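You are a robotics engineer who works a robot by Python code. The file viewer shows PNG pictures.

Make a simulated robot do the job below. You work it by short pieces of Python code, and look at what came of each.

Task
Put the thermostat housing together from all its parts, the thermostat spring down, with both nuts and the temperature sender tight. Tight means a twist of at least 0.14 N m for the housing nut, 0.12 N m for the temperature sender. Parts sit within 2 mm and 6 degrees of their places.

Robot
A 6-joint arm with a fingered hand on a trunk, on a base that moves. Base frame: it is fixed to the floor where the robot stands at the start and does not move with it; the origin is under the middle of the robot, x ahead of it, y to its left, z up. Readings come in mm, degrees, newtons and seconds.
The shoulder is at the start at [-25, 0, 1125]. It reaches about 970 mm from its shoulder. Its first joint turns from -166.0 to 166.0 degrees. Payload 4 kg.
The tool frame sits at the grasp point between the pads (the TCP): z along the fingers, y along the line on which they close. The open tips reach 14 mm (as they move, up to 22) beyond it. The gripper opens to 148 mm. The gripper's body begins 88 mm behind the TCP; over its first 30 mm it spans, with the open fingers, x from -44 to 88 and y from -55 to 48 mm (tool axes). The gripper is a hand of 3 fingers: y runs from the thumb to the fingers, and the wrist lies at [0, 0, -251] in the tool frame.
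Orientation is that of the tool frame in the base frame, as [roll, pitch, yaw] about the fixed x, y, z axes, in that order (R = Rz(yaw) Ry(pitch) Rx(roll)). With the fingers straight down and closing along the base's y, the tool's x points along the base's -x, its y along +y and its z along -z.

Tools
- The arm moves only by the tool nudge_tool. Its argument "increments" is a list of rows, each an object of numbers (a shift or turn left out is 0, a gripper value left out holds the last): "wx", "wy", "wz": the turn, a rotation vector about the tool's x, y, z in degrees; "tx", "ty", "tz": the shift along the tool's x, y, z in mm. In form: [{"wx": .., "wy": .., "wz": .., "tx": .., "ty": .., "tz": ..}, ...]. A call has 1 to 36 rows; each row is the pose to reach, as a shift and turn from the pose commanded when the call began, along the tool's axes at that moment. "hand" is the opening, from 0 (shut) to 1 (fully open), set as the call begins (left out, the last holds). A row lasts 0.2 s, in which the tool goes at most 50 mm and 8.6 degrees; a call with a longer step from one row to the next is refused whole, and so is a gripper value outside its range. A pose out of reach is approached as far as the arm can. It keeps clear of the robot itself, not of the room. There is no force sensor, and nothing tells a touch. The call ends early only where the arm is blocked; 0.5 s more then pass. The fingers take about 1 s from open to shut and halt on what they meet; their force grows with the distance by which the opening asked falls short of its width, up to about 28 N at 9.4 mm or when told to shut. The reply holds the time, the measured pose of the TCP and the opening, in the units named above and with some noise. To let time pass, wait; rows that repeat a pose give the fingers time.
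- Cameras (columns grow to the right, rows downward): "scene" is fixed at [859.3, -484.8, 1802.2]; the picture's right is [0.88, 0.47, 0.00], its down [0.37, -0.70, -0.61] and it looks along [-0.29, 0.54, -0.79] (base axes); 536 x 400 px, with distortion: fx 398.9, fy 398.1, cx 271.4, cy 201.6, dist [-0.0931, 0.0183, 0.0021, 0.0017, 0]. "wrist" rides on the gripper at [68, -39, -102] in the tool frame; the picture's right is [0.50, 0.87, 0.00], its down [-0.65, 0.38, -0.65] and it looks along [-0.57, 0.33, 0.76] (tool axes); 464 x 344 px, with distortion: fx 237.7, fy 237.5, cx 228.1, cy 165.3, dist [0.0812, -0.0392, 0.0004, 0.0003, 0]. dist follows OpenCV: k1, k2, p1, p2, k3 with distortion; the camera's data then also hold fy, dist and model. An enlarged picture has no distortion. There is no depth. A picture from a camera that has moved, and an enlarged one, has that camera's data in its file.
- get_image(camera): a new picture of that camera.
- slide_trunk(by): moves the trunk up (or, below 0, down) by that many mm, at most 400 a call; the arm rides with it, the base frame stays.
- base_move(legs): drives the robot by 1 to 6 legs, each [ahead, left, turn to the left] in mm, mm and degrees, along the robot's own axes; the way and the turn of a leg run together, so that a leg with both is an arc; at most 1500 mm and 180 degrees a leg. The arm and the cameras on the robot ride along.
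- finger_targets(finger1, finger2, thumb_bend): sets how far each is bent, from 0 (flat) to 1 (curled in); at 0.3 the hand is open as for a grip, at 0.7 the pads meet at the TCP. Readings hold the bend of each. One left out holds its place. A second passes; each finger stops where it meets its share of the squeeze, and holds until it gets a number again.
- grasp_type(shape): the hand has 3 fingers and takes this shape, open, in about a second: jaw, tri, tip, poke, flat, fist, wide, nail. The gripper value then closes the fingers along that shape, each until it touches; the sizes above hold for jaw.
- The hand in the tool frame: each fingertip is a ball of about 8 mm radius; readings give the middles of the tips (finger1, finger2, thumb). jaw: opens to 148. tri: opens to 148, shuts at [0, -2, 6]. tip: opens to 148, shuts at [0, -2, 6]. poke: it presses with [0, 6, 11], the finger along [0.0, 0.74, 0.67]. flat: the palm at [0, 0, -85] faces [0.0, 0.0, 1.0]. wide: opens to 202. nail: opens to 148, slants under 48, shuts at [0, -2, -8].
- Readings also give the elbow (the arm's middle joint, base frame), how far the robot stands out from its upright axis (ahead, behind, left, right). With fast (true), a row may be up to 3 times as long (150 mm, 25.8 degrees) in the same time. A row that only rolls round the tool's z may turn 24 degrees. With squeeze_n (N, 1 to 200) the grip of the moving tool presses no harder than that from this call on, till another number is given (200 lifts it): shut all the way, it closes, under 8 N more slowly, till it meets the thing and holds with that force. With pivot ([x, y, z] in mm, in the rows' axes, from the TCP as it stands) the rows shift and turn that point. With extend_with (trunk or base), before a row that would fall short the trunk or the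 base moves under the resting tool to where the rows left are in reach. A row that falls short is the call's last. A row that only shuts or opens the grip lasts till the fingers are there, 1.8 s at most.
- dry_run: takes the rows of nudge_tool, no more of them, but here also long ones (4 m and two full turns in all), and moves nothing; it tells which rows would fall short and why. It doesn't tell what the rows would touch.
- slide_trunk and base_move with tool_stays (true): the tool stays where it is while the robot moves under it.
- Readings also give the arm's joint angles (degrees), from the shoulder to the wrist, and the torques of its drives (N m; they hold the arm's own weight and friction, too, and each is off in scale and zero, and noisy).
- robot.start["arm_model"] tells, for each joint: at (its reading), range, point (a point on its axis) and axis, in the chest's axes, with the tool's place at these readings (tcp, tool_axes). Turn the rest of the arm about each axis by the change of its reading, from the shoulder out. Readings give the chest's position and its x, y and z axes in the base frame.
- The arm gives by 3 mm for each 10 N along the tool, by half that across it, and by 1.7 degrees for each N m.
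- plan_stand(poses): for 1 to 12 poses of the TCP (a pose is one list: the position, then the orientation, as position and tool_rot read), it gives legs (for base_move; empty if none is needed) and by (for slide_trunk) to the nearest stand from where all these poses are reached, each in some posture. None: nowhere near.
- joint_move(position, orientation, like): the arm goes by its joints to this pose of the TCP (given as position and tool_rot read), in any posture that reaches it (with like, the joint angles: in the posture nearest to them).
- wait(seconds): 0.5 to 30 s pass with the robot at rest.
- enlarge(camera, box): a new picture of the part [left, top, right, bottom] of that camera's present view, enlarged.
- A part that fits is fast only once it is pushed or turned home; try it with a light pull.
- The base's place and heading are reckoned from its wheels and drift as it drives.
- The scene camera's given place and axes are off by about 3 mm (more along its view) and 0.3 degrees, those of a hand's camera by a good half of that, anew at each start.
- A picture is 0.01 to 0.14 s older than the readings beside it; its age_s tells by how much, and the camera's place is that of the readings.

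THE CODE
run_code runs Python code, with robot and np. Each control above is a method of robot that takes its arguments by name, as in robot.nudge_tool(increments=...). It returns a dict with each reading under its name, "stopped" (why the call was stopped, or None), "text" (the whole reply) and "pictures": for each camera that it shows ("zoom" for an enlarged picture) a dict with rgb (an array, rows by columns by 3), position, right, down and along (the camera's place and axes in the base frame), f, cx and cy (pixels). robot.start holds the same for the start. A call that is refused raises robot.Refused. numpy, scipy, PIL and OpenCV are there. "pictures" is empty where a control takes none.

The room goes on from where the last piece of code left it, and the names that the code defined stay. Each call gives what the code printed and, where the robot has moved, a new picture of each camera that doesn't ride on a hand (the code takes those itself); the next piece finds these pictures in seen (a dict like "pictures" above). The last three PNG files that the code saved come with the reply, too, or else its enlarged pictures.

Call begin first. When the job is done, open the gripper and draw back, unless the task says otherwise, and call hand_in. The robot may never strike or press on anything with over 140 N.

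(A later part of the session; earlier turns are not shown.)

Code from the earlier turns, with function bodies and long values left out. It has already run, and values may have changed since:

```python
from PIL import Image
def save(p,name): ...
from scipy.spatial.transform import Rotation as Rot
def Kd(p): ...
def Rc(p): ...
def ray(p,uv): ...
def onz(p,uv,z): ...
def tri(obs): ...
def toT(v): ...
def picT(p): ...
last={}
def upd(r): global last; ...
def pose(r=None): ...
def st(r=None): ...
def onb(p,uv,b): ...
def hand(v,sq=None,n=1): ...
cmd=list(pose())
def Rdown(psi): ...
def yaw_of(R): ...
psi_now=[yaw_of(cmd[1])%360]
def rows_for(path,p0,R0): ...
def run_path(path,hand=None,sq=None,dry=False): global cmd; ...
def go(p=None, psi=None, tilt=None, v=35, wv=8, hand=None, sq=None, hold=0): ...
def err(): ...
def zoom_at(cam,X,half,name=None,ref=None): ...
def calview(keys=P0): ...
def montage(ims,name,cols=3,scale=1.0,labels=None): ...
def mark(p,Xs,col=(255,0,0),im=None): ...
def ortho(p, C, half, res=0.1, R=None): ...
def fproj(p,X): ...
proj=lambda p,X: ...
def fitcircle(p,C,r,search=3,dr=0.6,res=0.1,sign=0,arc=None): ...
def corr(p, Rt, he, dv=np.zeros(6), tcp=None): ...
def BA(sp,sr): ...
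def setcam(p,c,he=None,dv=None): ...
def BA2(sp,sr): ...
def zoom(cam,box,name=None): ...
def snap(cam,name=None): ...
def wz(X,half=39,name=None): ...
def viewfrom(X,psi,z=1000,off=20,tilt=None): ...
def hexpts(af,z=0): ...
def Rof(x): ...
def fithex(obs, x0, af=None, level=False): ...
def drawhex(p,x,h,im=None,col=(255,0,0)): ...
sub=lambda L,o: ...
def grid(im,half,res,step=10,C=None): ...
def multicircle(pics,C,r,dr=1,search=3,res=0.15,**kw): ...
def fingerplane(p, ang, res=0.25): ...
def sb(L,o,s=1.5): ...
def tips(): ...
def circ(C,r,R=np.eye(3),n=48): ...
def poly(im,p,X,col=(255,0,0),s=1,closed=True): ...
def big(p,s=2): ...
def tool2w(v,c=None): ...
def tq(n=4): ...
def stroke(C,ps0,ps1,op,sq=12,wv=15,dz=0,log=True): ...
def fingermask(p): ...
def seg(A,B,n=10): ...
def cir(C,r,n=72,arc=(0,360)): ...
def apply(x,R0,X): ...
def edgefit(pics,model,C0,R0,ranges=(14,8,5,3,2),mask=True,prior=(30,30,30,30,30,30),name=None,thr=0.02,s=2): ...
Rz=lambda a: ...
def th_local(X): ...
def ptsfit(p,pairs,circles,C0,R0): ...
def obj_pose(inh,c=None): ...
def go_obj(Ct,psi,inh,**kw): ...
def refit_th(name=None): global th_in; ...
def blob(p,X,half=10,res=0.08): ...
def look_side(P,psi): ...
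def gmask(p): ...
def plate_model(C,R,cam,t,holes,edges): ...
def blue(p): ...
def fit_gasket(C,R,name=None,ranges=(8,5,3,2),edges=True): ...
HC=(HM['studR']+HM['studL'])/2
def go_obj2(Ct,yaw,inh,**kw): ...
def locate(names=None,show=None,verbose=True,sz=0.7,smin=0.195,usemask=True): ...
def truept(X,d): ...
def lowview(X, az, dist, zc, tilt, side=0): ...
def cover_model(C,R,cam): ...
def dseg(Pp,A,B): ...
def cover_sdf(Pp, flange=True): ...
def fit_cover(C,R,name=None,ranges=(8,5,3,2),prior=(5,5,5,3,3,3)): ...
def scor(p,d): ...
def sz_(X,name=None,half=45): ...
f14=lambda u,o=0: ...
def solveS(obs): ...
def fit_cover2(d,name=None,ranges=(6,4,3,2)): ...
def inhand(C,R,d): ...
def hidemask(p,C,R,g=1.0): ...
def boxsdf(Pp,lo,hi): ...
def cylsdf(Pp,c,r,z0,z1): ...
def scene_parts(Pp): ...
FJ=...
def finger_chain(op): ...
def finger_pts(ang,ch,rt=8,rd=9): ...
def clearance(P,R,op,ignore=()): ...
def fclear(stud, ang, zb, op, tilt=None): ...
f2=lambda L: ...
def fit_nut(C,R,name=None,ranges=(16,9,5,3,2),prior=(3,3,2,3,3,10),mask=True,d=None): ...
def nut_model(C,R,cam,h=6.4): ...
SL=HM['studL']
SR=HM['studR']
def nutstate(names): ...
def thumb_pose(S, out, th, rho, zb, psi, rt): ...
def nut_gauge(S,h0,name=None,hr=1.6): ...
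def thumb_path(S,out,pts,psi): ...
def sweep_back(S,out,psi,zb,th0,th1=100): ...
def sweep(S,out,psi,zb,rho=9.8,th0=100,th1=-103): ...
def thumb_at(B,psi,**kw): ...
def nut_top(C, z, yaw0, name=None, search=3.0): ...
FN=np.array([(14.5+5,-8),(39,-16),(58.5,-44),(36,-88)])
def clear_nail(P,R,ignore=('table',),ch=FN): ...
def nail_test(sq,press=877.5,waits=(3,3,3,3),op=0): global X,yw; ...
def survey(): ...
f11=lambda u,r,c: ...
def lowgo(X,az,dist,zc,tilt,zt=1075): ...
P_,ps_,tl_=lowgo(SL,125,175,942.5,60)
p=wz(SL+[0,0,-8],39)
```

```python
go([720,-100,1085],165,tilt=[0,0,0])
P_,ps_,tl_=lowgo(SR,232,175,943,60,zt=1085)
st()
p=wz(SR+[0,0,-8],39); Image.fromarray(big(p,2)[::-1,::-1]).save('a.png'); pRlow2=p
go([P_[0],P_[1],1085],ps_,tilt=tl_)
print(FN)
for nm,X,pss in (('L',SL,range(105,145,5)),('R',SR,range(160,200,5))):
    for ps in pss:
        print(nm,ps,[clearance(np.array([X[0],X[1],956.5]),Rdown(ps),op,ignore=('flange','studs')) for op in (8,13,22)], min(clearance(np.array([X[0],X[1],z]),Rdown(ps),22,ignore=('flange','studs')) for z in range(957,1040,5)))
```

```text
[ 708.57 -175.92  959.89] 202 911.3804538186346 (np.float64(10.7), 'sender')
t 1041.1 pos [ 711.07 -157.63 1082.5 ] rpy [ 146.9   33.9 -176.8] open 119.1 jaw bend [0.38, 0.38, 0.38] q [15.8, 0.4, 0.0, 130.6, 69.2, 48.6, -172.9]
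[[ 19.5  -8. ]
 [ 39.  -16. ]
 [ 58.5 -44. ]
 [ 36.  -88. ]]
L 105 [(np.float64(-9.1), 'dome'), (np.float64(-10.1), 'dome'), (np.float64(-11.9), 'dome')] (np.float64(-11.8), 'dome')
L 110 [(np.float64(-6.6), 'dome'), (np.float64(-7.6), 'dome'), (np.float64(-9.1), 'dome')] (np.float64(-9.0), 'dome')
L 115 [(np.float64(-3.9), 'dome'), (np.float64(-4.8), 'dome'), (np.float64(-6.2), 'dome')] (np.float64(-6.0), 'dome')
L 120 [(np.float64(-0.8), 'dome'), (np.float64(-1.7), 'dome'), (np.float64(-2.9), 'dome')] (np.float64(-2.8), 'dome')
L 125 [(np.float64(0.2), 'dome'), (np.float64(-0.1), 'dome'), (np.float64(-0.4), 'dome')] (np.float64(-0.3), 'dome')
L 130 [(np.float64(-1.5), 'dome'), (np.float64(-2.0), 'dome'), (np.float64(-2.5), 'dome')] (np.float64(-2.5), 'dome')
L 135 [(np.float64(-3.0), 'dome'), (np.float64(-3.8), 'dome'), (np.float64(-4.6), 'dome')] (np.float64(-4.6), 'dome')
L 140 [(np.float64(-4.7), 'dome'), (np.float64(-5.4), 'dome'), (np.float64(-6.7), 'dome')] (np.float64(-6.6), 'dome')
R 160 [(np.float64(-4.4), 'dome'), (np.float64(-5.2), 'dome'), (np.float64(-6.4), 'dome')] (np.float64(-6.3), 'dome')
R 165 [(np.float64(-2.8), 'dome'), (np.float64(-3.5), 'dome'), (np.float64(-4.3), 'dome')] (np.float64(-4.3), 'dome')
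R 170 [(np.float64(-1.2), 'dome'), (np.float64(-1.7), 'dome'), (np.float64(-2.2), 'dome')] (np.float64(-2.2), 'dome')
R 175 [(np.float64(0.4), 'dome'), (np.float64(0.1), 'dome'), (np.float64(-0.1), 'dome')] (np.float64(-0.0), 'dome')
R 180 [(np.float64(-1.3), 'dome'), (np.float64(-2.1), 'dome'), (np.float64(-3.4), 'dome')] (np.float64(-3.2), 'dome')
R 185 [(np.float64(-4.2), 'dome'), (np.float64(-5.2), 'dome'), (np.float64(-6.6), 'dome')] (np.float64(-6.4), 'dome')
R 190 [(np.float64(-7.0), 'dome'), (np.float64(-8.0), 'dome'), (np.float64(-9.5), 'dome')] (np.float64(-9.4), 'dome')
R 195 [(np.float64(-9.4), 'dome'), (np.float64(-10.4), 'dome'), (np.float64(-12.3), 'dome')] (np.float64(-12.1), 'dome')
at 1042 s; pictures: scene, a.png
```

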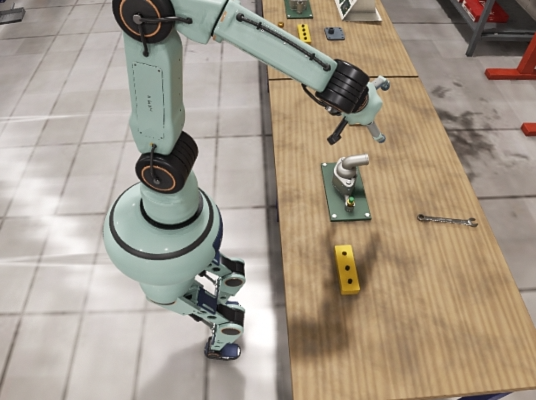

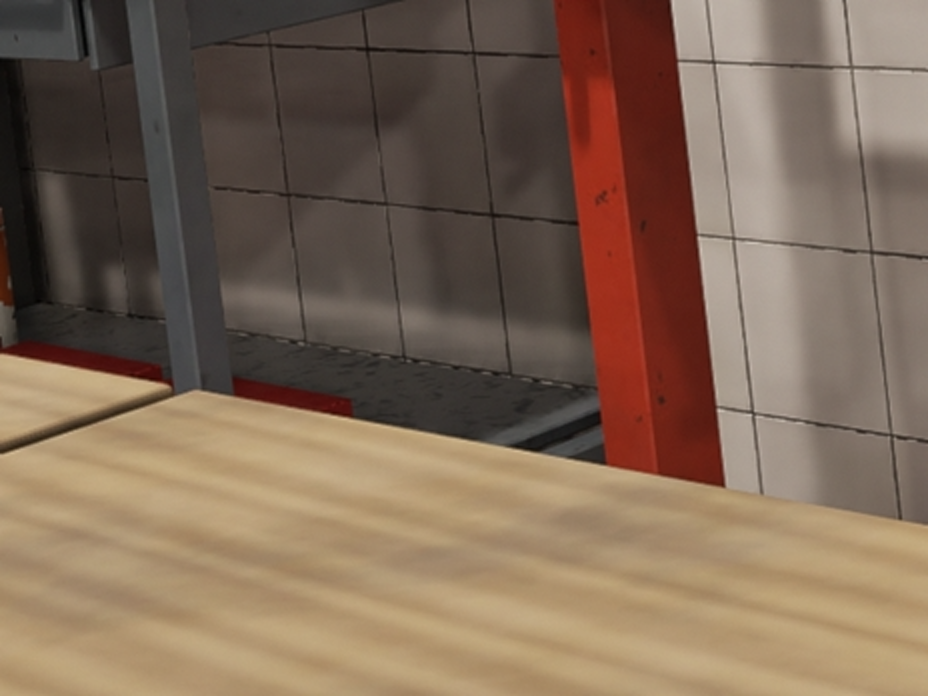

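```python
print(last['text']); st(); print(cmd, err(), psi_now)
print([ (j['range']) for j in robot.start['arm_model']['joints']] if 'joints' in robot.start['arm_model'] else robot.start['arm_model'])
```

```text
time_s: 1042.4
position: [710.2, 253.7, 1202.3]
tool_rot: [147.2, 33.7, -145.9]
opening: 119.1
shape: jaw
bend: [0.38, 0.38, 0.38]
fingertips: [[59.0, 34.4, 6.6], [-58.4, 34.0, 5.9], [0.0, -68.1, 6.0]]
joint angles: [12.8, -6.2, 0.0, 115.3, 54.4, 56.6, -146.7]
joint torques: [-0.77, -8.97, 1.13, -7.32, 0.46, 0.17, -0.04]
elbow: [377.1, -9.9, 1498.2]
joints allow a turn about the tool's z of: [320.0, -20.0]
trunk travel left (down, up): [-274.0, 43.0]
robot x, y, heading: [356.8, -20.4, 29.0]
stands out: [495.0, 278.0, 329.0, 260.0]
chest position: [307.2, -46.4, 1128.2]
chest axes: [[0.8687, 0.4771, -0.133], [-0.4814, 0.8765, 0.0], [0.1165, 0.064, 0.9911]]
t 1042.4 pos [ 739.94 -145.73 1202.3 ] rpy [ 147.2   33.7 -176.7] open 119.1 jaw bend [0.38, 0.38, 0.38] q [12.8, -6.2, 0.0, 115.3, 54.4, 56.6, -146.7]
[array([ 708.57, -175.92, 1085.  ]), array([[-0.66, -0.53,  0.53],
       [-0.03,  0.73,  0.68],
       [-0.75,  0.43, -0.5 ]])] (array([ 31.37,  30.18, 117.3 ]), array([-6.91, 14.51, -4.94])) [202]
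{'at': [32.93, 2.48, 0.0, 102.21, 4.46, 68.92, -124.3], 'range': [[-164.0, 164.0], [-84.0, 118.0], [0.0, 0.0], [2.0, 147.0], [-164.0, 164.0], [-115.0, 115.0], [-172.0, 172.0]], 'point': [[30.0, 0.0, -167.5], [30.0, 0.0, 0.0], [34.1, -2.6, 112.2], [75.5, -29.4, 372.4], [173.3, -92.8, 381.2], [364.2, -216.4, 321.6], [373.5, -216.4, 252.2]], 'axis': [[0.0, 0.0, -1.0], [0.5435, 0.8394, 0.0], [0.0, 0.0, 0.0], [0.5435, 0.8394, 0.0], [0.812, -0.5258, -0.2535], [0.5585, 0.8261, 0.0753], [0.1336, 0.0, -0.991]], 'slides': [False, False, False, False, False, False, False], 'tcp': [397.6, -216.4, 73.1], 'tool_axes': [[-0.991, -0.0001, -0.1336], [-0.0001, 1.0, 0.0], [0.1336, 0.0, -0.991]]}
at 1042 s; pictures: none, as the robot has not moved
```

```python
def meanpose(n=6):
    Ps=[];Rs=[]
    for i in range(n):
        p,R=pose(upd(robot.wait(seconds=0.5))); Ps.append(p); Rs.append(R)
    return np.mean(Ps,0),Rot.from_matrix(np.array(Rs)).mean().as_matrix(),np.std(Ps,0)
p_,R_,s_=meanpose(); print(p_,s_)
cmd=[p_,R_]; y=yaw_of(R_); psi_now[0]=y+360*round((190-y)/360); print(psi_now)
def run_path(path,hand=None,sq=None,dry=False):
    global cmd
    r=None; i=0
    while i<len(path):
        j=i+1
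        while j<len(path) and j-i<36 and np.degrees(Rot.from_matrix(cmd[1].T@path[j][1]).magnitude())<170: j+=1
        kw=dict(increments=rows_for(path[i:j],cmd[0],cmd[1]))
        if hand is not None: kw['hand']=float(hand)
        if sq is not None: kw['squeeze_n']=sq
        r=upd(robot.nudge_tool(**kw))
        pm,Rm=pose(r); ep=np.linalg.norm(pm-path[j-1][0]); er=np.degrees(Rot.from_matrix(Rm@path[j-1][1].T).magnitude())
        if r['stopped'] or ep>14 or er>4 or 'short' in r['text']:
            print(r['text']); print('ep',ep,'er',er); cmd=list(pose()); raise RuntimeError('stopped')
        cmd=[np.array(path[j-1][0],float),path[j-1][1]]; i=j
    return r
go([740,-110,1150],165)
Ds=[]
for psi in (200,150,100):
    viewfrom(HC,psi,1065,10); d=locate(['bNR','bFR','bNL','bFL','studL','studR'],verbose=False,smin=0.27,sz=3); Ds.append((d,cmd[0].copy())); print(err())
```

```text
[ 739.73 -145.5  1202.42] [0.   0.   0.04]
[np.float64(183.20000000000002)]
offset [ 2.81  0.8   0.61  0.02  0.01 -0.12] n 2 rms 0.041
(array([ 2.81, -0.32,  0.4 ]), array([-0.14,  0.38,  0.1 ]))
offset [2.65 0.71 0.71 0.02 0.04 0.02] n 4 rms 0.062
(array([2.69, 0.28, 0.1 ]), array([ 0.14,  0.04, -0.1 ]))
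offset [ 2.53  0.73  1.63  0.02  0.11 -0.25] n 4 rms 0.054
(array([1.14, 1.66, 0.6 ]), array([-0.03,  0.2 , -0.3 ]))
at 1053 s; pictures: scene, 1493_zoom.png, 1494_zoom.png, 1495_zoom.png
```

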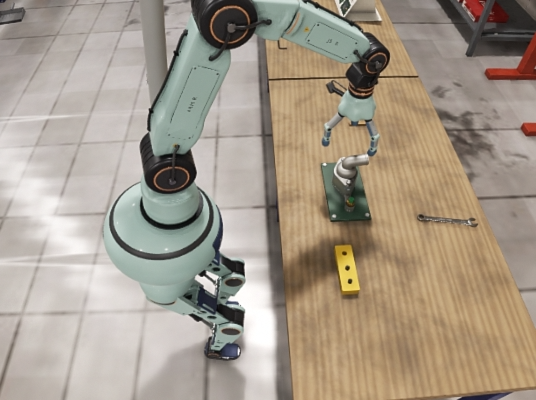

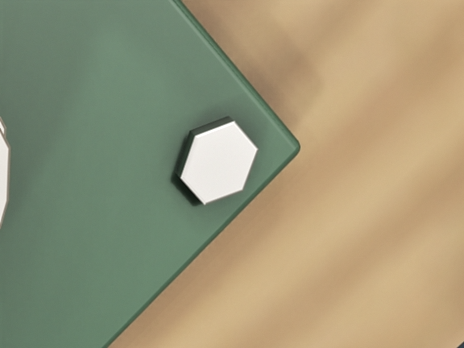

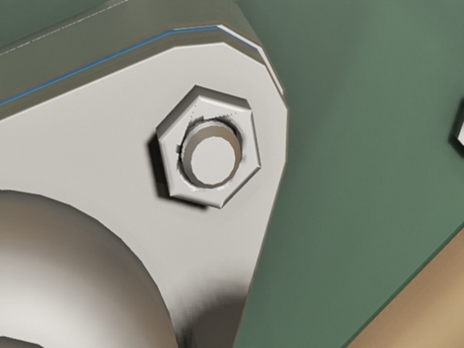

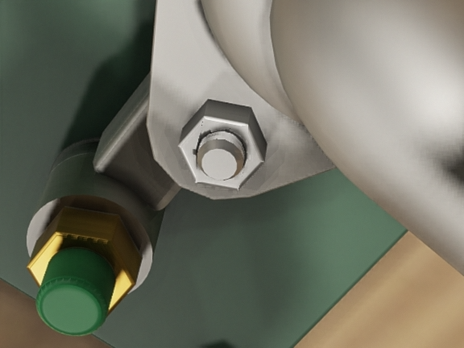

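```python
cmd[0]=cmd[0]+np.array([2.7,0.75,0.9])
go([738,-60,1120],180)
print({k:np.array(v).tolist() for k,v in FJ.items()})
for b,t in ((0.5,0.2),(0.6,0.1),(0.65,0.0)):
    r=upd(robot.finger_targets(finger1=b,finger2=b,thumb_bend=t)); r=upd(robot.wait(seconds=0.7)); print(r['bend'],r['fingertips'],r['opening'],r['shape'])
p=sz_(cmd[0]+[0,0,40],'a.png',70); snap('wrist','b.png');
```

```text
{13: [[14.3, 6.0], [30.3, -8.4], [45.1, -39.0], [36.0, -88.0]], 60: [[37.5, 6.0], [52.2, -11.0], [60.0, -44.0], [36.0, -88.0]], 148: [[82.0, 6.0], [78.4, -16.3], [66.0, -46.6], [36.0, -88.0]], 0: [[7.8, 6.0], [24.0, -8.0], [40.5, -38.0], [36.0, -88.0]], 120: [[68.0, 6.0], [69.7, -17.0], [71.0, -50.0], [36.0, -88.0]]}
[0.5, 0.5, 0.25] [[39.4, 23.0, 6.1], [-38.9, 23.2, 5.7], [0.2, -97.5, -1.5]] 111.3 fingers
[0.6, 0.6, 0.14] [[23.0, 12.9, 6.5], [-23.0, 12.8, 6.8], [0.7, -107.6, -9.3]] 109.3 fingers
[0.65, 0.65, 0.14] [[15.4, 8.1, 5.4], [-15.0, 9.0, 6.4], [-0.4, -117.3, -18.0]] 113.4 fingers
at 1060 s; pictures: scene, a.png, b.png
```

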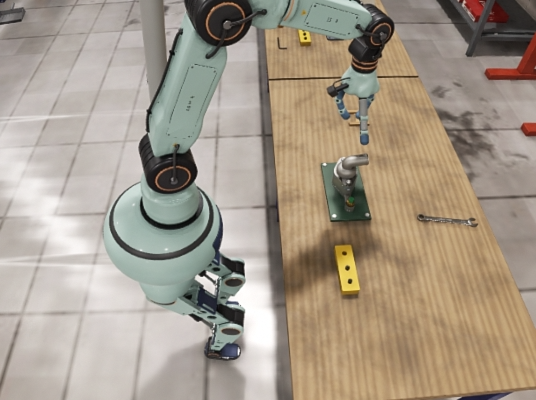

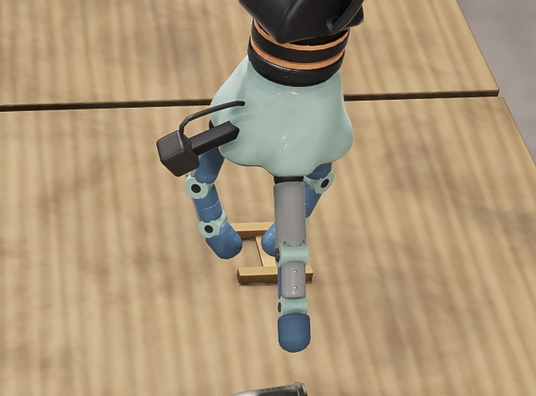

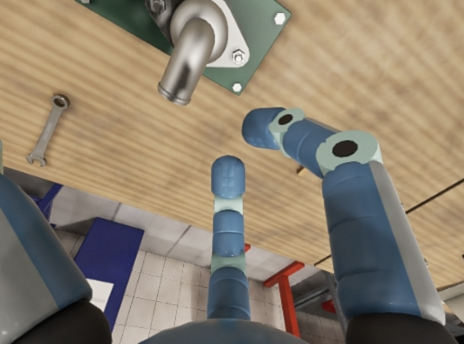

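```python
TFLAT=np.array([[117,-18],[100,-32.5],[75,-54],[36,-88.]])
def pinchP(X,psi,e=8.4,z=956.3):
    b=np.radians(psi-90); return np.array([X[0]-e*np.cos(b),X[1]-e*np.sin(b),z])
def clear2(P,R,rf,ignore=('flange','studs')):
    out=[]
    for a,ch in ((30,finger_chain(2*(rf-8))),(150,finger_chain(2*(rf-8))),(270,TFLAT)):
        Pp,Rr=finger_pts(a,ch,rt=8.3,rd=9.5); Pp=Pp@R.T+P
        D={k:(v-Rr).min() for k,v in scene_parts(Pp).items() if k not in ignore}; k=min(D,key=D.get); out.append((round(float(D[k]),1),k[:3]))
    return out
for nm,X,c in (('L',SL,180),('R',SR,0)):
    for ps in range(c-50,c+51,10):
        P=pinchP(X,ps); print(nm,ps,clear2(P,Rdown(ps),15),clear2(P,Rdown(ps),22))
```

```text
L 130 [(17.9, 'dom'), (-2.3, 'dom'), (46.2, 'dom')] [(24.8, 'dom'), (-1.8, 'dom'), (46.2, 'dom')]
L 140 [(16.5, 'dom'), (0.2, 'dom'), (40.2, 'dom')] [(23.3, 'dom'), (1.4, 'dom'), (40.2, 'dom')]
L 150 [(14.8, 'dom'), (2.3, 'dom'), (34.2, 'dom')] [(21.4, 'dom'), (4.7, 'dom'), (34.2, 'dom')]
L 160 [(12.9, 'dom'), (4.4, 'dom'), (28.7, 'dom')] [(19.2, 'dom'), (8.0, 'dom'), (28.7, 'dom')]
L 170 [(10.9, 'dom'), (6.7, 'dom'), (24.2, 'dom')] [(16.7, 'dom'), (11.1, 'dom'), (24.2, 'dom')]
L 180 [(8.8, 'dom'), (8.9, 'dom'), (20.6, 'dom')] [(13.9, 'dom'), (14.1, 'dom'), (20.6, 'dom')]
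L 190 [(6.5, 'dom'), (11.0, 'dom'), (17.5, 'dom')] [(10.9, 'dom'), (16.9, 'dom'), (17.5, 'dom')]
L 200 [(4.3, 'dom'), (13.1, 'dom'), (13.5, 'dom')] [(7.7, 'dom'), (19.4, 'dom'), (13.5, 'dom')]
L 210 [(2.1, 'dom'), (14.9, 'dom'), (7.8, 'dom')] [(4.5, 'dom'), (21.6, 'dom'), (7.8, 'dom')]
L 220 [(0.1, 'dom'), (16.6, 'dom'), (1.1, 'dom')] [(1.2, 'dom'), (23.4, 'dom'), (1.1, 'dom')]
L 230 [(-2.5, 'dom'), (18.0, 'dom'), (-0.6, 'dom')] [(-2.0, 'dom'), (24.9, 'dom'), (-0.6, 'dom')]
R -50 [(17.9, 'dom'), (-2.3, 'dom'), (-0.7, 'dom')] [(23.2, 'sen'), (-1.8, 'dom'), (-0.7, 'dom')]
R -40 [(16.5, 'dom'), (0.2, 'dom'), (1.4, 'dom')] [(23.3, 'dom'), (1.4, 'dom'), (1.4, 'dom')]
R -30 [(14.8, 'dom'), (2.3, 'dom'), (8.2, 'dom')] [(21.4, 'dom'), (4.7, 'dom'), (8.2, 'dom')]
R -20 [(12.9, 'dom'), (4.4, 'dom'), (13.8, 'dom')] [(19.2, 'dom'), (8.0, 'dom'), (13.8, 'dom')]
R -10 [(10.9, 'dom'), (6.7, 'dom'), (17.7, 'dom')] [(16.7, 'dom'), (11.1, 'dom'), (17.7, 'dom')]
R 0 [(8.8, 'dom'), (8.9, 'dom'), (20.9, 'dom')] [(13.9, 'dom'), (14.1, 'dom'), (20.9, 'dom')]
R 10 [(6.5, 'dom'), (11.0, 'dom'), (24.4, 'dom')] [(10.9, 'dom'), (16.9, 'dom'), (24.4, 'dom')]
R 20 [(4.3, 'dom'), (13.1, 'dom'), (29.0, 'dom')] [(7.7, 'dom'), (19.4, 'dom'), (29.0, 'dom')]
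R 30 [(2.1, 'dom'), (14.9, 'dom'), (34.6, 'dom')] [(4.5, 'dom'), (21.6, 'dom'), (34.6, 'dom')]
R 40 [(0.1, 'dom'), (16.6, 'dom'), (40.6, 'dom')] [(1.2, 'dom'), (23.4, 'dom'), (40.6, 'dom')]
R 50 [(-2.5, 'dom'), (18.0, 'dom'), (46.6, 'dom')] [(-2.0, 'dom'), (23.0, 'sen'), (46.6, 'dom')]
at 1060 s; pictures: none, as the robot has not moved
```

```python
def ft(b=None,t=None,w=0):
    kw={}
    if b is not None: kw.update(finger1=b,finger2=b)
    if t is not None: kw['thumb_bend']=t
    r=upd(robot.finger_targets(**kw))
    if w: r=upd(robot.wait(seconds=w))
    return r
ft(0.615,0.0,0.5); print(tips())
go(pinchP(SL,195,z=1060),195)
go(pinchP(SL,195,z=975),195,v=15,hold=2); st(); print(err(),tips())
d=locate(['studL','bNL','bFL','bNR','studR'],smin=0.25)
g,im=nut_gauge(SL,-3.8,'b.png',0.6); print(g)
snap('wrist','a.png');
```

```text
[ 25.11   6.7   24.08   5.9  115.   -16.2 ]
t 1064.8 pos [741.08 -57.7  975.2 ] rpy [-180.     0.1 -164.9] open 115.6 fingers bend [0.61, 0.61, 0.09] q [-19.5, 21.6, 0.0, 104.4, -3.5, 46.9, -85.3]
(array([ 0.75, -1.63,  0.2 ]), array([ 0.03, -0.1 ,  0.1 ])) [ 25.11   6.7   24.08   5.9  115.   -16.8 ]
   bNL [-1.49  0.14  0.  ] 103.87 True
   bFL [-1.47  0.18  0.  ] 106.24 True
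offset [ 1.46 -0.14 -0.03 -0.   -0.01 -0.02] n 2 rms 0.007
{'yaw': np.float64(26.0), 'h': np.float64(-3.8), 'sc': 0.39, 'off': array([-1.59,  0.03]), 'ss': np.float64(0.31)}
at 1065 s; pictures: scene, b.png, a.png
```

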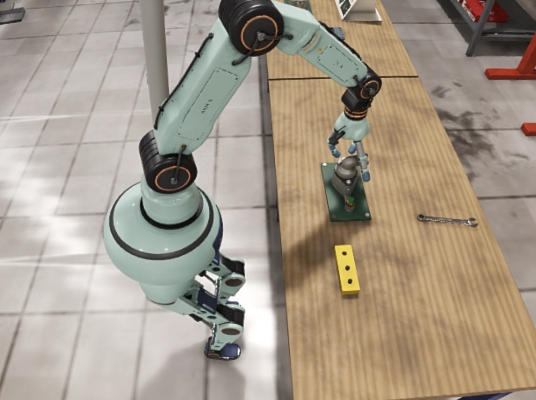

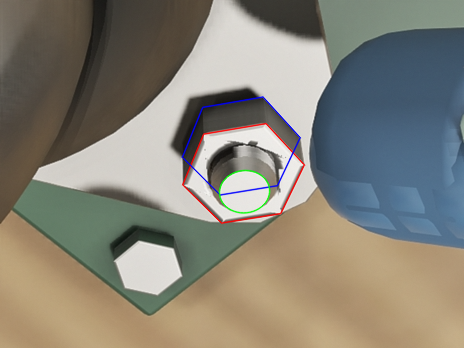

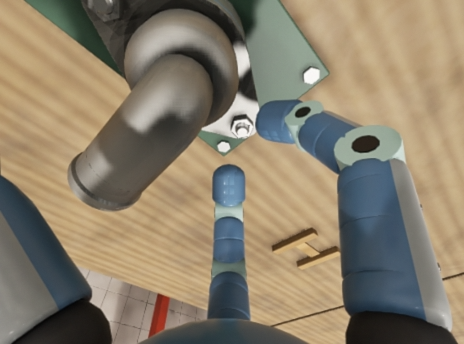

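```python
OFF=np.array([-1.5,0.1,0.])
def pgo(X,psi,z,off=None,wv=5,hold=0,e=8.4):
    off=OFF if off is None else off
    ps0=psi_now[0]; z0=cmd[0][2]; o0=cmd[0]-pinchP(X,ps0,e,z0)
    n=int(max(1,np.ceil(abs(psi-ps0)/wv),np.ceil(abs(z+off[2]-z0)/8)))
    path=[]
    for k in range(1,n+1):
        s=k/n; ps=ps0+(psi-ps0)*s; path.append((pinchP(X,ps,e,z0+(z+off[2]-z0)*s)+np.r_[(o0+(off-o0)*s)[:2],0],Rdown(ps)))
    r=run_path(path+[path[-1]]*hold); psi_now[0]=psi; return r
def log(tag=''):
    t=np.array(last['fingertips']); print(tag,'t',last['time_s'],'psi',psi_now[0],'err',err()[0].round(2),'rz',err()[1][2].round(2),'tq',np.array(last['joint torques'])[[0,1,3,4,5,6]],'r',tips()[[0,2]].round(1))
pgo(SL,195,957.0,hold=2); log()
for ps in (200,190,180,170,160):
    pgo(SL,ps,957.0,hold=1); log(); g,im=nut_gauge(SL,-3.8,'b.png',0.3); print('   ',g)
snap('wrist','a.png');
```

```text
t 1065.9 psi 195 err [-1.89  0.51 -1.8 ] rz 0.1 tq [ -1.81 -17.55  -5.72  -0.21   0.05  -0.04] r [25.1 24.1]
 t 1066.6 psi 200 err [-0.66 -0.98 -0.9 ] rz -0.0 tq [ -1.37 -16.44  -5.91  -0.17   0.08  -0.1 ] r [25.1 24.1]
    {'yaw': np.float64(29.0), 'h': np.float64(-4.1), 'sc': 0.34, 'off': array([-0.13, -0.16]), 'ss': np.float64(0.31)}
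 t 1067.4 psi 190 err [-2.54  0.9  -0.4 ] rz 0.0 tq [ -1.58 -17.31  -5.51  -0.19  -0.04  -0.06] r [25.1 24.1]
    {'yaw': np.float64(29.0), 'h': np.float64(-4.1), 'sc': 0.35, 'off': array([1.05, 0.28]), 'ss': np.float64(0.29)}
 t 1068.1 psi 180 err [-0.36 -0.1  -1.  ] rz -0.4 tq [ -2.04 -17.29  -5.56  -0.15   0.12  -0.03] r [25.1 24.1]
    {'yaw': np.float64(30.0), 'h': np.float64(-4.1), 'sc': 0.33, 'off': array([0.73, 0.63]), 'ss': np.float64(0.24)}
 t 1068.9 psi 170 err [-1.82  0.35 -1.1 ] rz 0.0 tq [ -1.61 -16.34  -5.92  -0.18   0.18  -0.04] r [25.1 24.1]
    {'yaw': np.float64(30.0), 'h': np.float64(-4.1), 'sc': 0.31, 'off': array([0.55, 0.39]), 'ss': np.float64(0.26)}
 t 1069.6 psi 160 err [-1.   -0.26 -0.1 ] rz -0.0 tq [ -1.6  -16.78  -5.28  -0.11   0.15  -0.08] r [25.1 24.1]
    {'yaw': np.float64(26.0), 'h': np.float64(-3.9), 'sc': 0.39, 'off': array([-0.75, -0.31]), 'ss': np.float64(0.28)}
at 1070 s; pictures: scene, b.png, a.png
```

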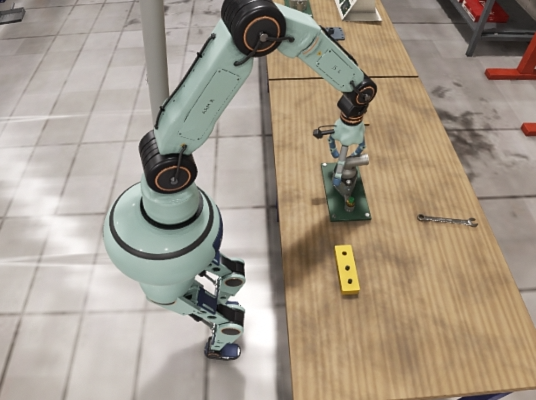

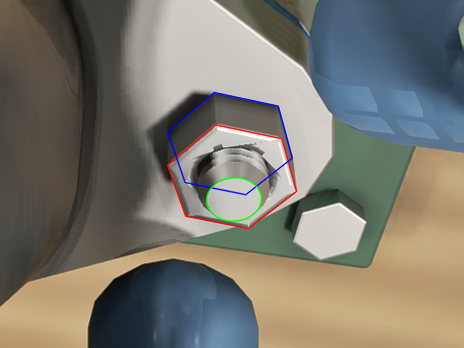

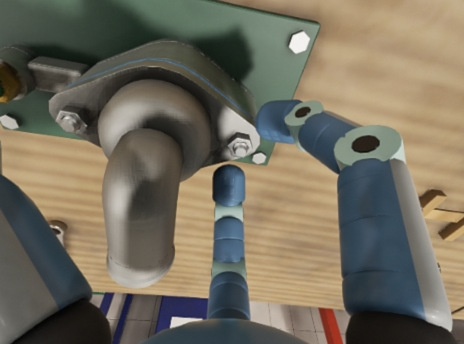

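```python
pgo(SL,192,956.0,hold=2); log('open')
r=ft(0.72); log('closed'); print(last['bend'],last['fingertips'])
ims=[wz(SL+[0,0,-5],60)]
for ps in (184,176,168,160):
    pgo(SL,ps,956.0); log(); ims.append(wz(SL+[0,0,-5],60))
ft(0.615); log('released')
g,im=nut_gauge(SL,-3.9,None,0.4); print(g); ims.append(im)
montage(ims,'a.png',3)
```

```text
open t 1071.5 psi 192 err [-1.51 -0.64 -1.  ] rz 0.0 tq [ -1.76 -16.72  -5.5   -0.22   0.04  -0.01] r [25.1 24.1]
closed t 1072.8 psi 192 err [-1.53  1.47  2.2 ] rz -0.1 tq [  1.29 -13.91  -3.85  -1.1    0.39  -0.12] r [ 9.5 12.1]
[0.7, 0.67, 0.0] [[8.9, 3.4, 6.4], [-11.1, 4.9, 7.1], [-0.3, -112.2, -15.3]]
 t 1073.7 psi 184 err [-0.69  1.47  2.3 ] rz -0.0 tq [  0.58 -14.17  -3.99  -1.21   0.5   -0.07] r [ 8.9 11.6]
 t 1074.4 psi 176 err [0.13 1.68 1.9 ] rz 0.2 tq [  0.17 -14.72  -5.05  -0.95   0.41  -0.03] r [8.4 9.6]
 t 1075.2 psi 168 err [-1.07  0.48  0.1 ] rz -0.2 tq [ -1.1  -16.06  -5.26  -0.33   0.05  -0.05] r [6.9 6. ]
 t 1076.1 psi 160 err [-2.94  0.2  -0.8 ] rz -0.2 tq [  0.53 -15.94  -6.88  -1.03  -0.9   -0.05] r [7.4 3.1]
released t 1077.5 psi 160 err [-1.79 -1.19 -0.7 ] rz -0.2 tq [ -2.18 -16.92  -5.99  -0.25  -0.01  -0.01] r [23.9 27.1]
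{'yaw': np.float64(15.0), 'h': np.float64(-4.2), 'sc': 0.36, 'off': array([0.25, 0.36]), 'ss': np.float64(0.28)}
at 1077 s; pictures: scene, a.png
```

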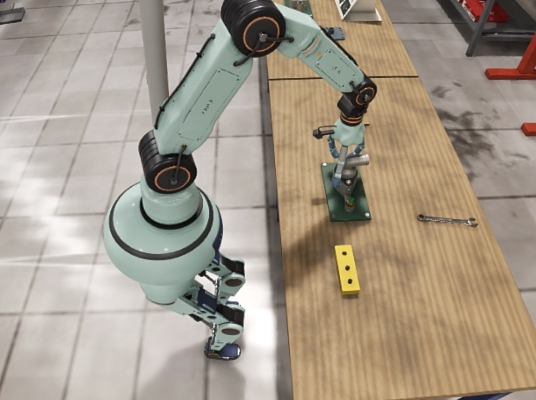

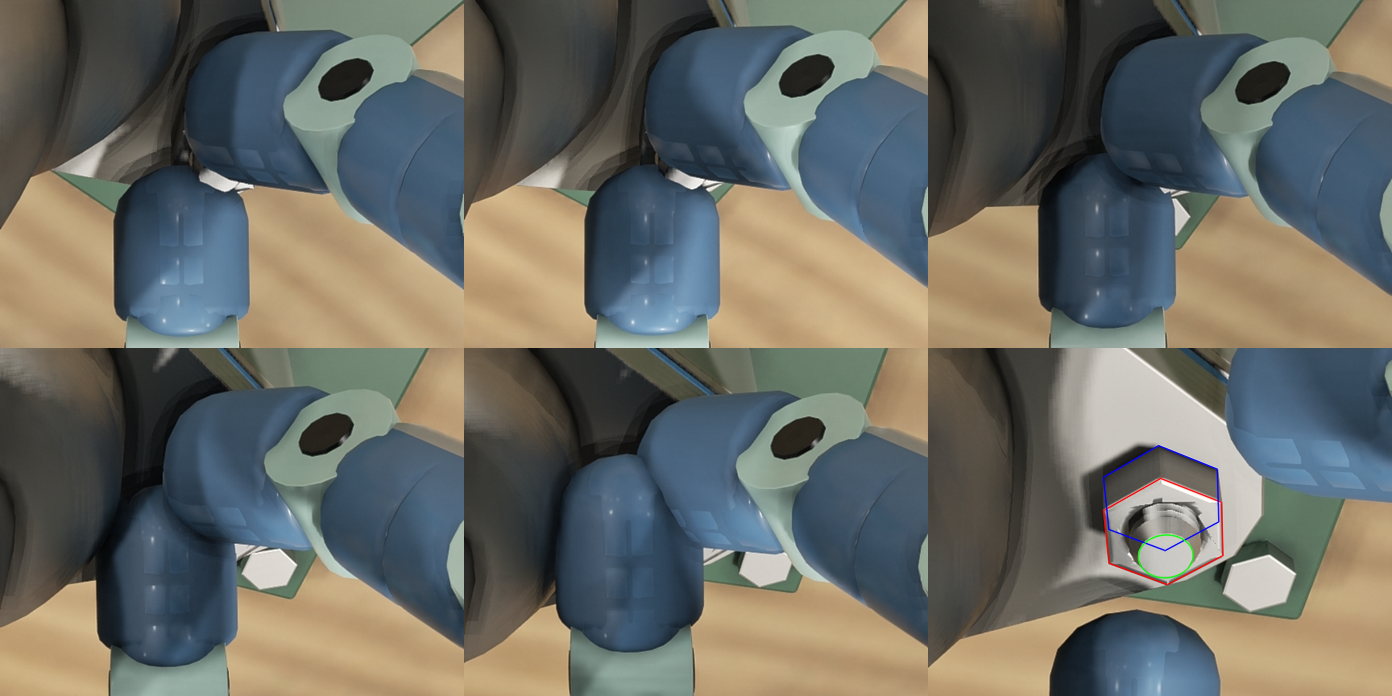

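```python
go(cmd[0]+[0,0,30],v=10); go([cmd[0][0],cmd[0][1],1065],v=20)
def pose3(X,psi,e,out,tilt,z):
    # TCP is e mm out from the stud along the outer finger (at angle psi+out)
    a=np.radians(psi+out); u=np.array([np.cos(a),np.sin(a),0]); tl=np.cross([0,0,1.],u)*tilt
    R=Rot.from_rotvec(tl,degrees=True).as_matrix()@Rdown(psi)
    C=np.array([X[0],X[1],z-6]); return C+R@(Rdown(psi).T@u*e)-R@[0,0,6.],R,tl
for nm,X,c,out in (('L',SL,120,-30),('R',SR,180,90)):
  for e in (0,2,3.5):
    for tilt in (0,6):
        row=[]
        for ps in range(c-20,c+21,4):
            P,R,tl=pose3(X,ps,e,out,tilt,955.9); row.append(float(clearance(P,R,6,ignore=('flange','studs'))[0]))
        print(nm,e,tilt,row)
print(list(range(-20,21,4)))
```

```text
L 0 0 [-11.0, -9.3, -7.4, -5.3, -3.0, -0.6, 0.6, -0.8, -2.1, -3.3, -4.6]
L 0 6 [-6.3, -4.4, -2.4, -0.3, 1.7, 2.7, 1.5, 0.2, -1.0, -2.1, -3.2]
L 2 0 [-9.3, -7.5, -5.6, -3.4, -1.1, 1.3, 2.3, 1.0, -0.3, -1.6, -2.8]
L 2 6 [-4.6, -2.7, -0.6, 1.6, 3.5, 4.5, 3.3, 2.1, 0.9, -0.3, -1.5]
L 3.5 0 [-8.0, -6.2, -4.2, -2.0, 0.4, 2.8, 3.7, 2.4, 1.1, -0.2, -1.5]
L 3.5 6 [-3.4, -1.4, 0.7, 2.9, 4.9, 5.9, 4.7, 3.4, 2.2, 1.0, -0.2]
R 0 0 [-4.4, -3.1, -1.9, -0.6, 0.8, -1.0, -3.4, -5.7, -7.7, -9.6, -11.2]
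R 0 6 [-3.0, -1.9, -0.8, 0.4, 1.7, 2.7, 1.5, -0.6, -2.8, -4.7, -6.6]
R 2 0 [-2.6, -1.4, -0.1, 1.2, 2.5, 0.9, -1.5, -3.8, -5.9, -7.8, -9.6]
R 2 6 [-1.3, -0.1, 1.1, 2.3, 3.5, 4.5, 3.3, 1.2, -1.0, -3.0, -4.9]
R 3.5 0 [-1.3, 0.0, 1.3, 2.6, 3.9, 2.4, -0.0, -2.3, -4.5, -6.5, -8.3]
R 3.5 6 [-0.0, 1.2, 2.4, 3.7, 4.9, 5.9, 4.7, 2.6, 0.3, -1.8, -3.7]
[-20, -16, -12, -8, -4, 0, 4, 8, 12, 16, 20]
at 1080 s; pictures: scene
```

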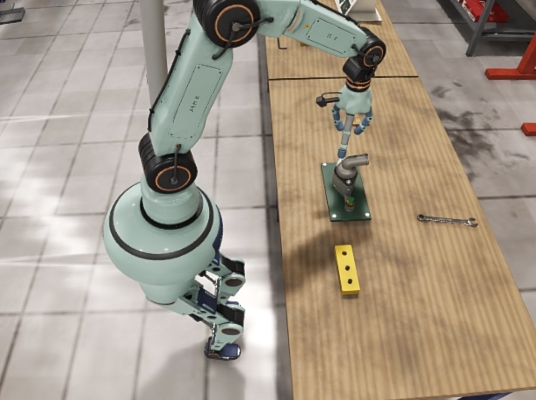

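```python
upd(robot.grasp_type(shape='jaw')); hand(20/148,200,3); upd(robot.wait(seconds=0.7)); print(tips())
for ps in (-6,-2,2,5,9,13):
    print(ps,[min(clearance(pose3(SL,ps,2,90,3,z)[0],pose3(SL,ps,2,90,3,z)[1],op,ignore=('flange','studs'))[0] for z in range(956,1040,4)) for op in (6,20)])
def g3(X,psi,z,e=2,tilt=3,out=90,v=15,wv=8,hold=0,off=None,**kw):
    P,R,tl=pose3(X,psi,e,out,tilt,z); return go(P+(OFF if off is None else off),psi,tilt=tl,v=v,wv=wv,hold=hold,**kw)
OFF=np.zeros(3)
g3(SL,4,1065,v=30)
g3(SL,4,990,hold=2); st()
d=locate(['studL','bNL','bFL','bNR','studR','bFR'],smin=0.25)
g,im=nut_gauge(SL,-3.9,'b.png',0.4); print(g); snap('wrist','a.png');
```

```text
[17.59  6.5  17.34  6.2  18.2   6.3 ]
-6 [np.float64(0.2), np.float64(-2.1)]
-2 [np.float64(2.6), np.float64(0.4)]
2 [np.float64(3.5), np.float64(3.0)]
5 [np.float64(2.6), np.float64(1.8)]
9 [np.float64(1.3), np.float64(0.1)]
13 [np.float64(0.0), np.float64(-1.5)]
t 1090.5 pos [736.05 -46.79 989.3 ] rpy [176.9   0.2   4.1] open 19.7 jaw bend [0.65, 0.65, 0.65] q [-22.5, 20.8, 0.0, 103.0, -7.5, 50.4, 111.0]
   studL [1.42 0.7  0.  ] 0.33 True
   bNL [1.79 0.56 0.  ] 107.87 True
   bNR [-0.56  3.86  0.  ] -238.59 False
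   studR [ 2.28 -2.2   0.  ] 0.12 False
   bFR [0. 0. 0.] 0 False
offset [-1.1  -0.47  0.66  0.01  0.11  0.03] n 2 rms 0.042
{'yaw': np.float64(14.0), 'h': np.float64(-4.0), 'sc': 0.34, 'off': array([1.4 , 0.71]), 'ss': np.float64(0.34)}
at 1091 s; pictures: scene, b.png, a.png
```

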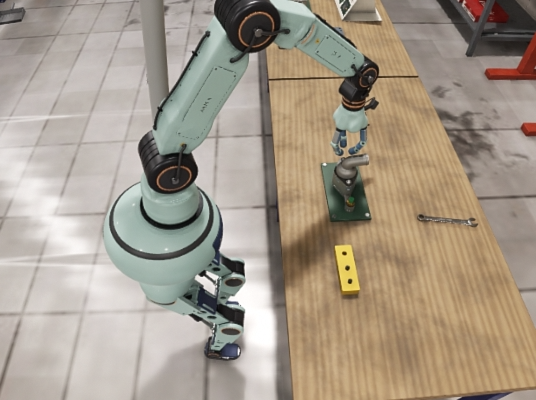

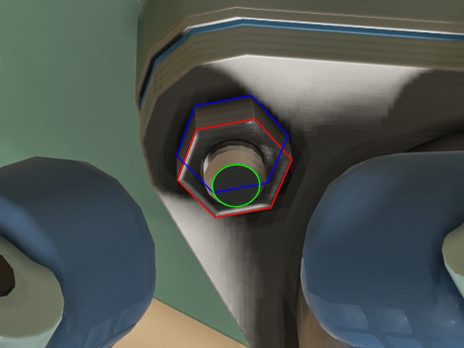

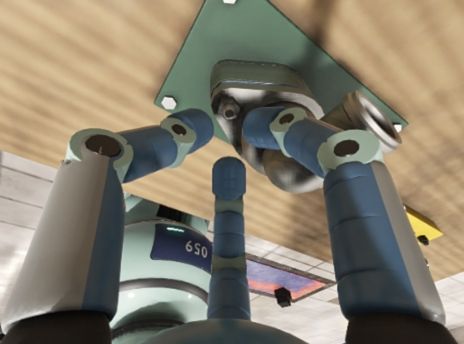

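```python
OFF=np.array([1.2,0.55,-0.5])
def log(tag=''):
    print(tag,'t',last['time_s'],'psi',round(psi_now[0],1),'z',round(cmd[0][2],1),'err',err()[0].round(1),'tq',np.array(last['joint torques'])[[0,1,3,4,5,6]],'r',tips()[[0,2,4]].round(1),'tz',tips()[[1,3,5]].round(1))
hand(15/148,200,3)
for z in (970,962,959,957,955,953,951):
    g3(SL,6,z,v=8,hold=1); log()
wz(SL+[0,0,-5],60,'a.png');
```

```text
t 1092.7 psi 6 z 969.4 err [-1.5  0.9 -1. ] tq [ -1.37 -16.81  -6.5   -0.21  -0.05  -0.1 ] r [15.2 14.2 14.7] tz [5.9 6.3 5.8]
 t 1093.3 psi 6 z 961.4 err [-0.4 -0.5  0.6] tq [ -1.85 -17.7   -5.66  -0.23  -0.01  -0.07] r [15.2 14.2 14.7] tz [5.9 6.3 5.8]
 t 1093.7 psi 6 z 958.4 err [-0.8 -0.7 -1.5] tq [ -1.74 -17.15  -5.6   -0.2   -0.04  -0.05] r [15.2 14.2 14.7] tz [5.9 6.3 5.8]
 t 1094.3 psi 6 z 956.4 err [-1.2  0.1 -1.3] tq [ -1.98 -17.11  -5.59  -0.21  -0.19  -0.07] r [15.2 15.9 14.7] tz [5.9 6.7 5.8]
 t 1095.0 psi 6 z 954.4 err [-1.2 -0.1  0.2] tq [ -2.37 -15.02  -4.88   0.02  -0.04  -0.03] r [15.2 15.9 14.7] tz [5.9 6.7 5.8]
 t 1096.1 psi 6 z 952.4 err [-0.4 -0.2  2.4] tq [ -2.78 -13.25  -3.86   0.15  -0.18  -0.04] r [15.2 15.  14.7] tz [5.9 5.1 5.8]
 t 1097.1 psi 6 z 950.4 err [ 0.5 -0.6  4.9] tq [ -2.94 -10.78  -2.3    0.42  -0.15  -0.03] r [15.5 15.  14.7] tz [4.9 5.1 5.8]
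at 1097 s; pictures: scene, a.png
```

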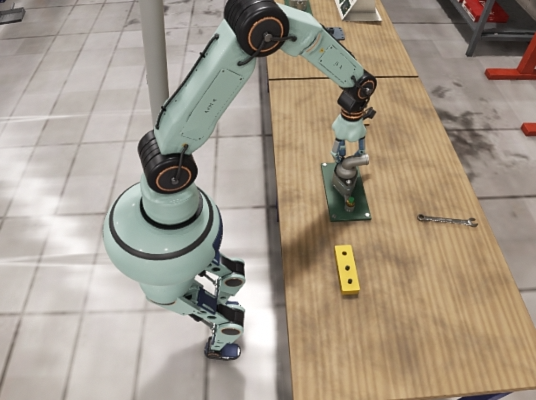

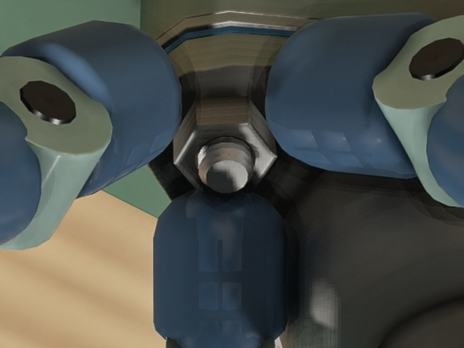

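```python
g3(SL,6,950,hold=0); ims=[wz(SL+[0,0,-5],45)]
hand(0,200,1); log('closed'); print(last['opening']); ims.append(wz(SL+[0,0,-5],45))
g3(SL,-5,950,wv=8); log('twist'); ims.append(wz(SL+[0,0,-5],45))
upd(robot.wait(seconds=0.5)); log('wait')
hand(17/148,200,2); log('open')
g3(SL,3,962,hold=1); g,im=nut_gauge(SL,-4.0,None,0.4); print(g); ims.append(im)
montage(ims,'a.png',2)
```

```text
closed t 1099.1 psi 6 z 949.4 err [-1.9  1.8  6.1] tq [ 0.33 -8.52 -1.83 -0.77 -0.41 -0.04] r [14.1 12.7  7.6] tz [5.4 5.7 7.2]
4.4
STOPPED: stopped in row 2: the arm was blocked; the commanded pose is now the measured one
time_s: 1100.1
position: [655.0, 338.0, 959.2]
tool_rot: [177.0, 0.0, 36.4]
opening: 5.3
shape: jaw
bend: [0.71, 0.71, 0.74]
fingertips: [[6.6, 3.2, 3.4], [-6.8, 2.6, 3.1], [0.1, -2.3, 2.9]]
joint angles: [-22.5, 23.8, 0.0, 104.3, -8.2, 45.8, 110.5]
joint torques: [-1.22, -13.5, 1.26, -5.26, -0.45, -0.8, -0.03]
elbow: [485.3, 133.7, 1425.6]
joints allow a turn about the tool's z of: [60.0, -280.0]
trunk travel left (down, up): [-274.0, 42.0]
robot x, y, heading: [356.8, -20.4, 29.0]
stands out: [524.0, 279.0, 329.0, 260.0]
chest position: [307.2, -47.4, 1128.7]
chest axes: [[0.8688, 0.4772, -0.1322], [-0.4814, 0.8765, 0.0002], [0.116, 0.0635, 0.9912]]
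stopped in row 2: the arm was blocked; the commanded pose is now the measured one
ep 10.545078564726095 er 10.600000000000001
Traceback (most recent call last):
  File "code146", line 3, in <module>
    g3(SL,-5,950,wv=8); log('twist'); ims.append(wz(SL+[0,0,-5],45))
    ~~^^^^^^^^^^^^^^^^
  File "code144", line 5, in g3
    P,R,tl=pose3(X,psi,e,out,tilt,z); return go(P+(OFF if off is None else off),psi,tilt=tl,v=v,wv=wv,hold=hold,**kw)
                                             ~~^^^^^^^^^^^^^^^^^^^^^^^^^^^^^^^^^^^^^^^^^^^^^^^^^^^^^^^^^^^^^^^^^^^^^^
  File "code10", line 35, in go
    try: r=run_path(path,hand,sq)
           ~~~~~~~~^^^^^^^^^^^^^^
  File "code137", line 20, in run_path
    print(r['text']); print('ep',ep,'er',er); cmd=list(pose()); raise RuntimeError('stopped')
                                                                ^^^^^^^^^^^^^^^^^^^^^^^^^^^^^
RuntimeError: stopped
at 1100 s; pictures: scene, 1570_zoom.png, 1572_zoom.png
```

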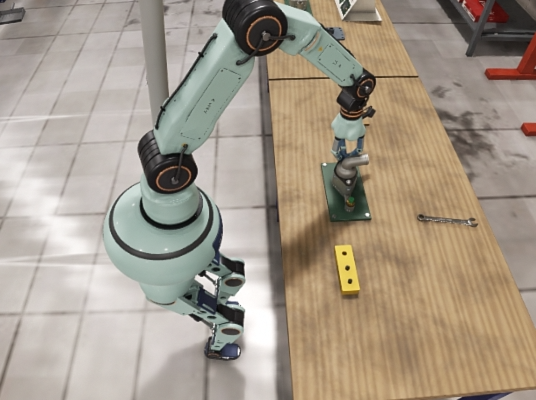

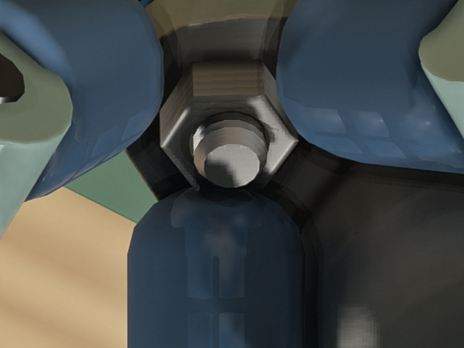

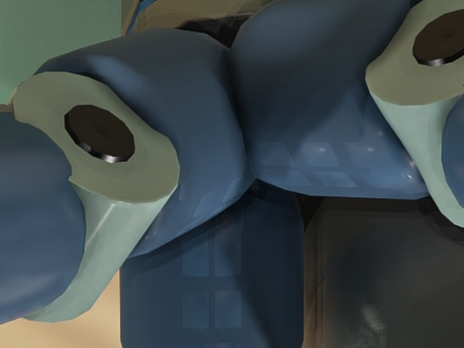

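```python
print(cmd,psi_now)
hand(17/148,200,3); log('open')
tl=pose3(SL,5,2,90,3,956)[2]
go(cmd[0]+[0,0,30],psi_now[0],tilt=tl,v=10,hold=1); log()
d=locate(['studL','bNL','bFL'],smin=0.25,sz=2)
g,im=nut_gauge(SL,-4.0,'b.png',0.4); print(g)
go([cmd[0][0],cmd[0][1],1065],psi_now[0],tilt=tl,v=20)
hand(120/148,200,3)
Ds=[]
for psi in (40,100,160):
    viewfrom(HC,psi,1065,10); d=locate(['bNR','bFR','bNL','bFL','studL','studR'],verbose=False,smin=0.27,sz=3); Ds.append(d)
snap('wrist','a.png');
```

```text
[array([735.69, -45.06, 959.2 ]), array([[ 1.  ,  0.1 ,  0.01],
       [ 0.1 , -0.99, -0.05],
       [ 0.  ,  0.05, -1.  ]])] [np.float64(5.600000000000005)]
open t 1101.8 psi 5.6 z 959.2 err [ 2.5 -0.2  0.1] tq [ -2.12 -13.28  -4.59  -0.17  -0.73  -0.07] r [15.2 27.3 17.6] tz [6.3 9.4 5.6]
 t 1102.9 psi 5.6 z 989.2 err [-0.1  0.4 -2.8] tq [ -1.98 -15.97  -6.48  -0.14   0.07  -0.1 ] r [15.2 16.6 17.6] tz [6.3 5.6 5.6]
   studL [-1.14  0.97  0.  ] 0.2 False
   bNL [-3.64 -0.56  0.  ] 111.64 True
offset [ 1.36  0.06 -3.89 -0.   -0.02 -0.01] n 1 rms 0.008
{'yaw': np.float64(51.0), 'h': np.float64(-3.9), 'sc': 0.2, 'off': array([-0.23,  0.82]), 'ss': np.float64(0.2)}
offset [ 2.89 -0.36 -2.46 -0.   -0.05  0.02] n 2 rms 0.011
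offset [ 4.08  0.82 -3.52  0.01 -0.1   0.02] n 3 rms 0.034
offset [ 3.71  0.9  -2.81  0.07 -0.07 -0.01] n 4 rms 0.032
at 1111 s; pictures: scene, b.png, a.png
```

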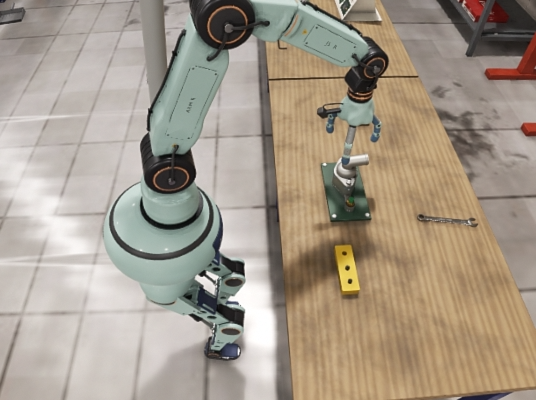

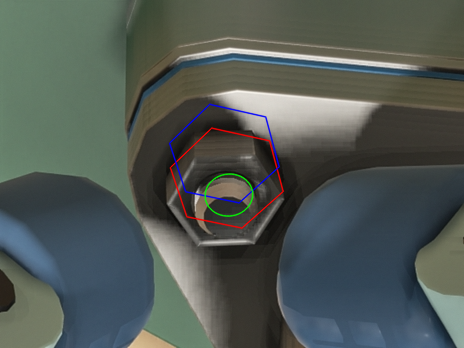

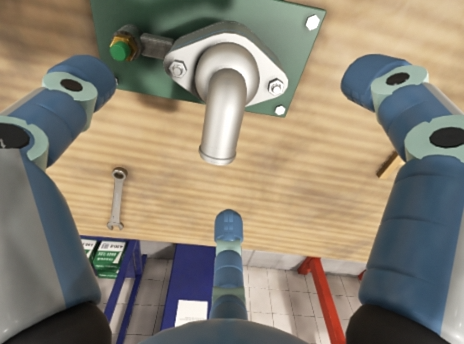

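```python
cmd[0]=cmd[0]+np.array([3.7,0.6,-2.9])
viewfrom(HC,160,1065,10); d0=locate(['bNR','bFR','bNL','bFL','studL','studR'],verbose=False,smin=0.27,sz=3)
for S_ in (SL,SR):
    g,im=nut_gauge(S_,-3.9,None,0.4); print(g)
go(cmd[0]+[-60,0,30],160,hold=1); p0_,R0_=pose(); h0_=last['robot x, y, heading']
r=upd(robot.base_move(legs=[[60,0,0]])); print(r['text'])
p1_,R1_=pose(); print(p1_-p0_, h0_)
```

```text
offset [ 0.43  1.04  0.13  0.08 -0.07 -0.13] n 4 rms 0.028
{'yaw': np.float64(7.0), 'h': np.float64(-3.7), 'sc': 0.4, 'off': array([-0.75, -1.24]), 'ss': np.float64(0.34)}
{'yaw': np.float64(28.0), 'h': np.float64(-3.5), 'sc': 0.44, 'off': array([-0.46, -1.16]), 'ss': np.float64(0.28)}
time_s: 1114.2
position: [673.0, 288.7, 1093.0]
tool_rot: [179.9, 0.1, -169.3]
opening: 118.9
shape: jaw
bend: [0.38, 0.38, 0.38]
fingertips: [[59.5, 33.6, 6.1], [-59.0, 33.4, 6.5], [0.0, -68.3, 6.4]]
joint angles: [-18.2, 1.2, 0.0, 112.4, -2.7, 59.0, -52.5]
joint torques: [-1.37, -11.0, 1.36, -6.59, -0.1, 0.08, -0.11]
elbow: [461.2, 53.1, 1490.3]
trunk travel left (down, up): [-274.0, 42.0]
robot x, y, heading: [405.5, 6.6, 28.8]
stands out: [452.0, 278.0, 329.0, 260.0]
chest position: [359.9, -17.1, 1128.7]
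chest axes: [[0.8691, 0.4763, -0.1336], [-0.4806, 0.8769, 0.0], [0.1171, 0.0642, 0.991]]
[59.55 -1.85 -1.8 ] [356.9, -20.4, 29.0]
at 1114 s; pictures: scene, 1606_zoom.png, 1607_zoom.png, 1608_zoom.png
```

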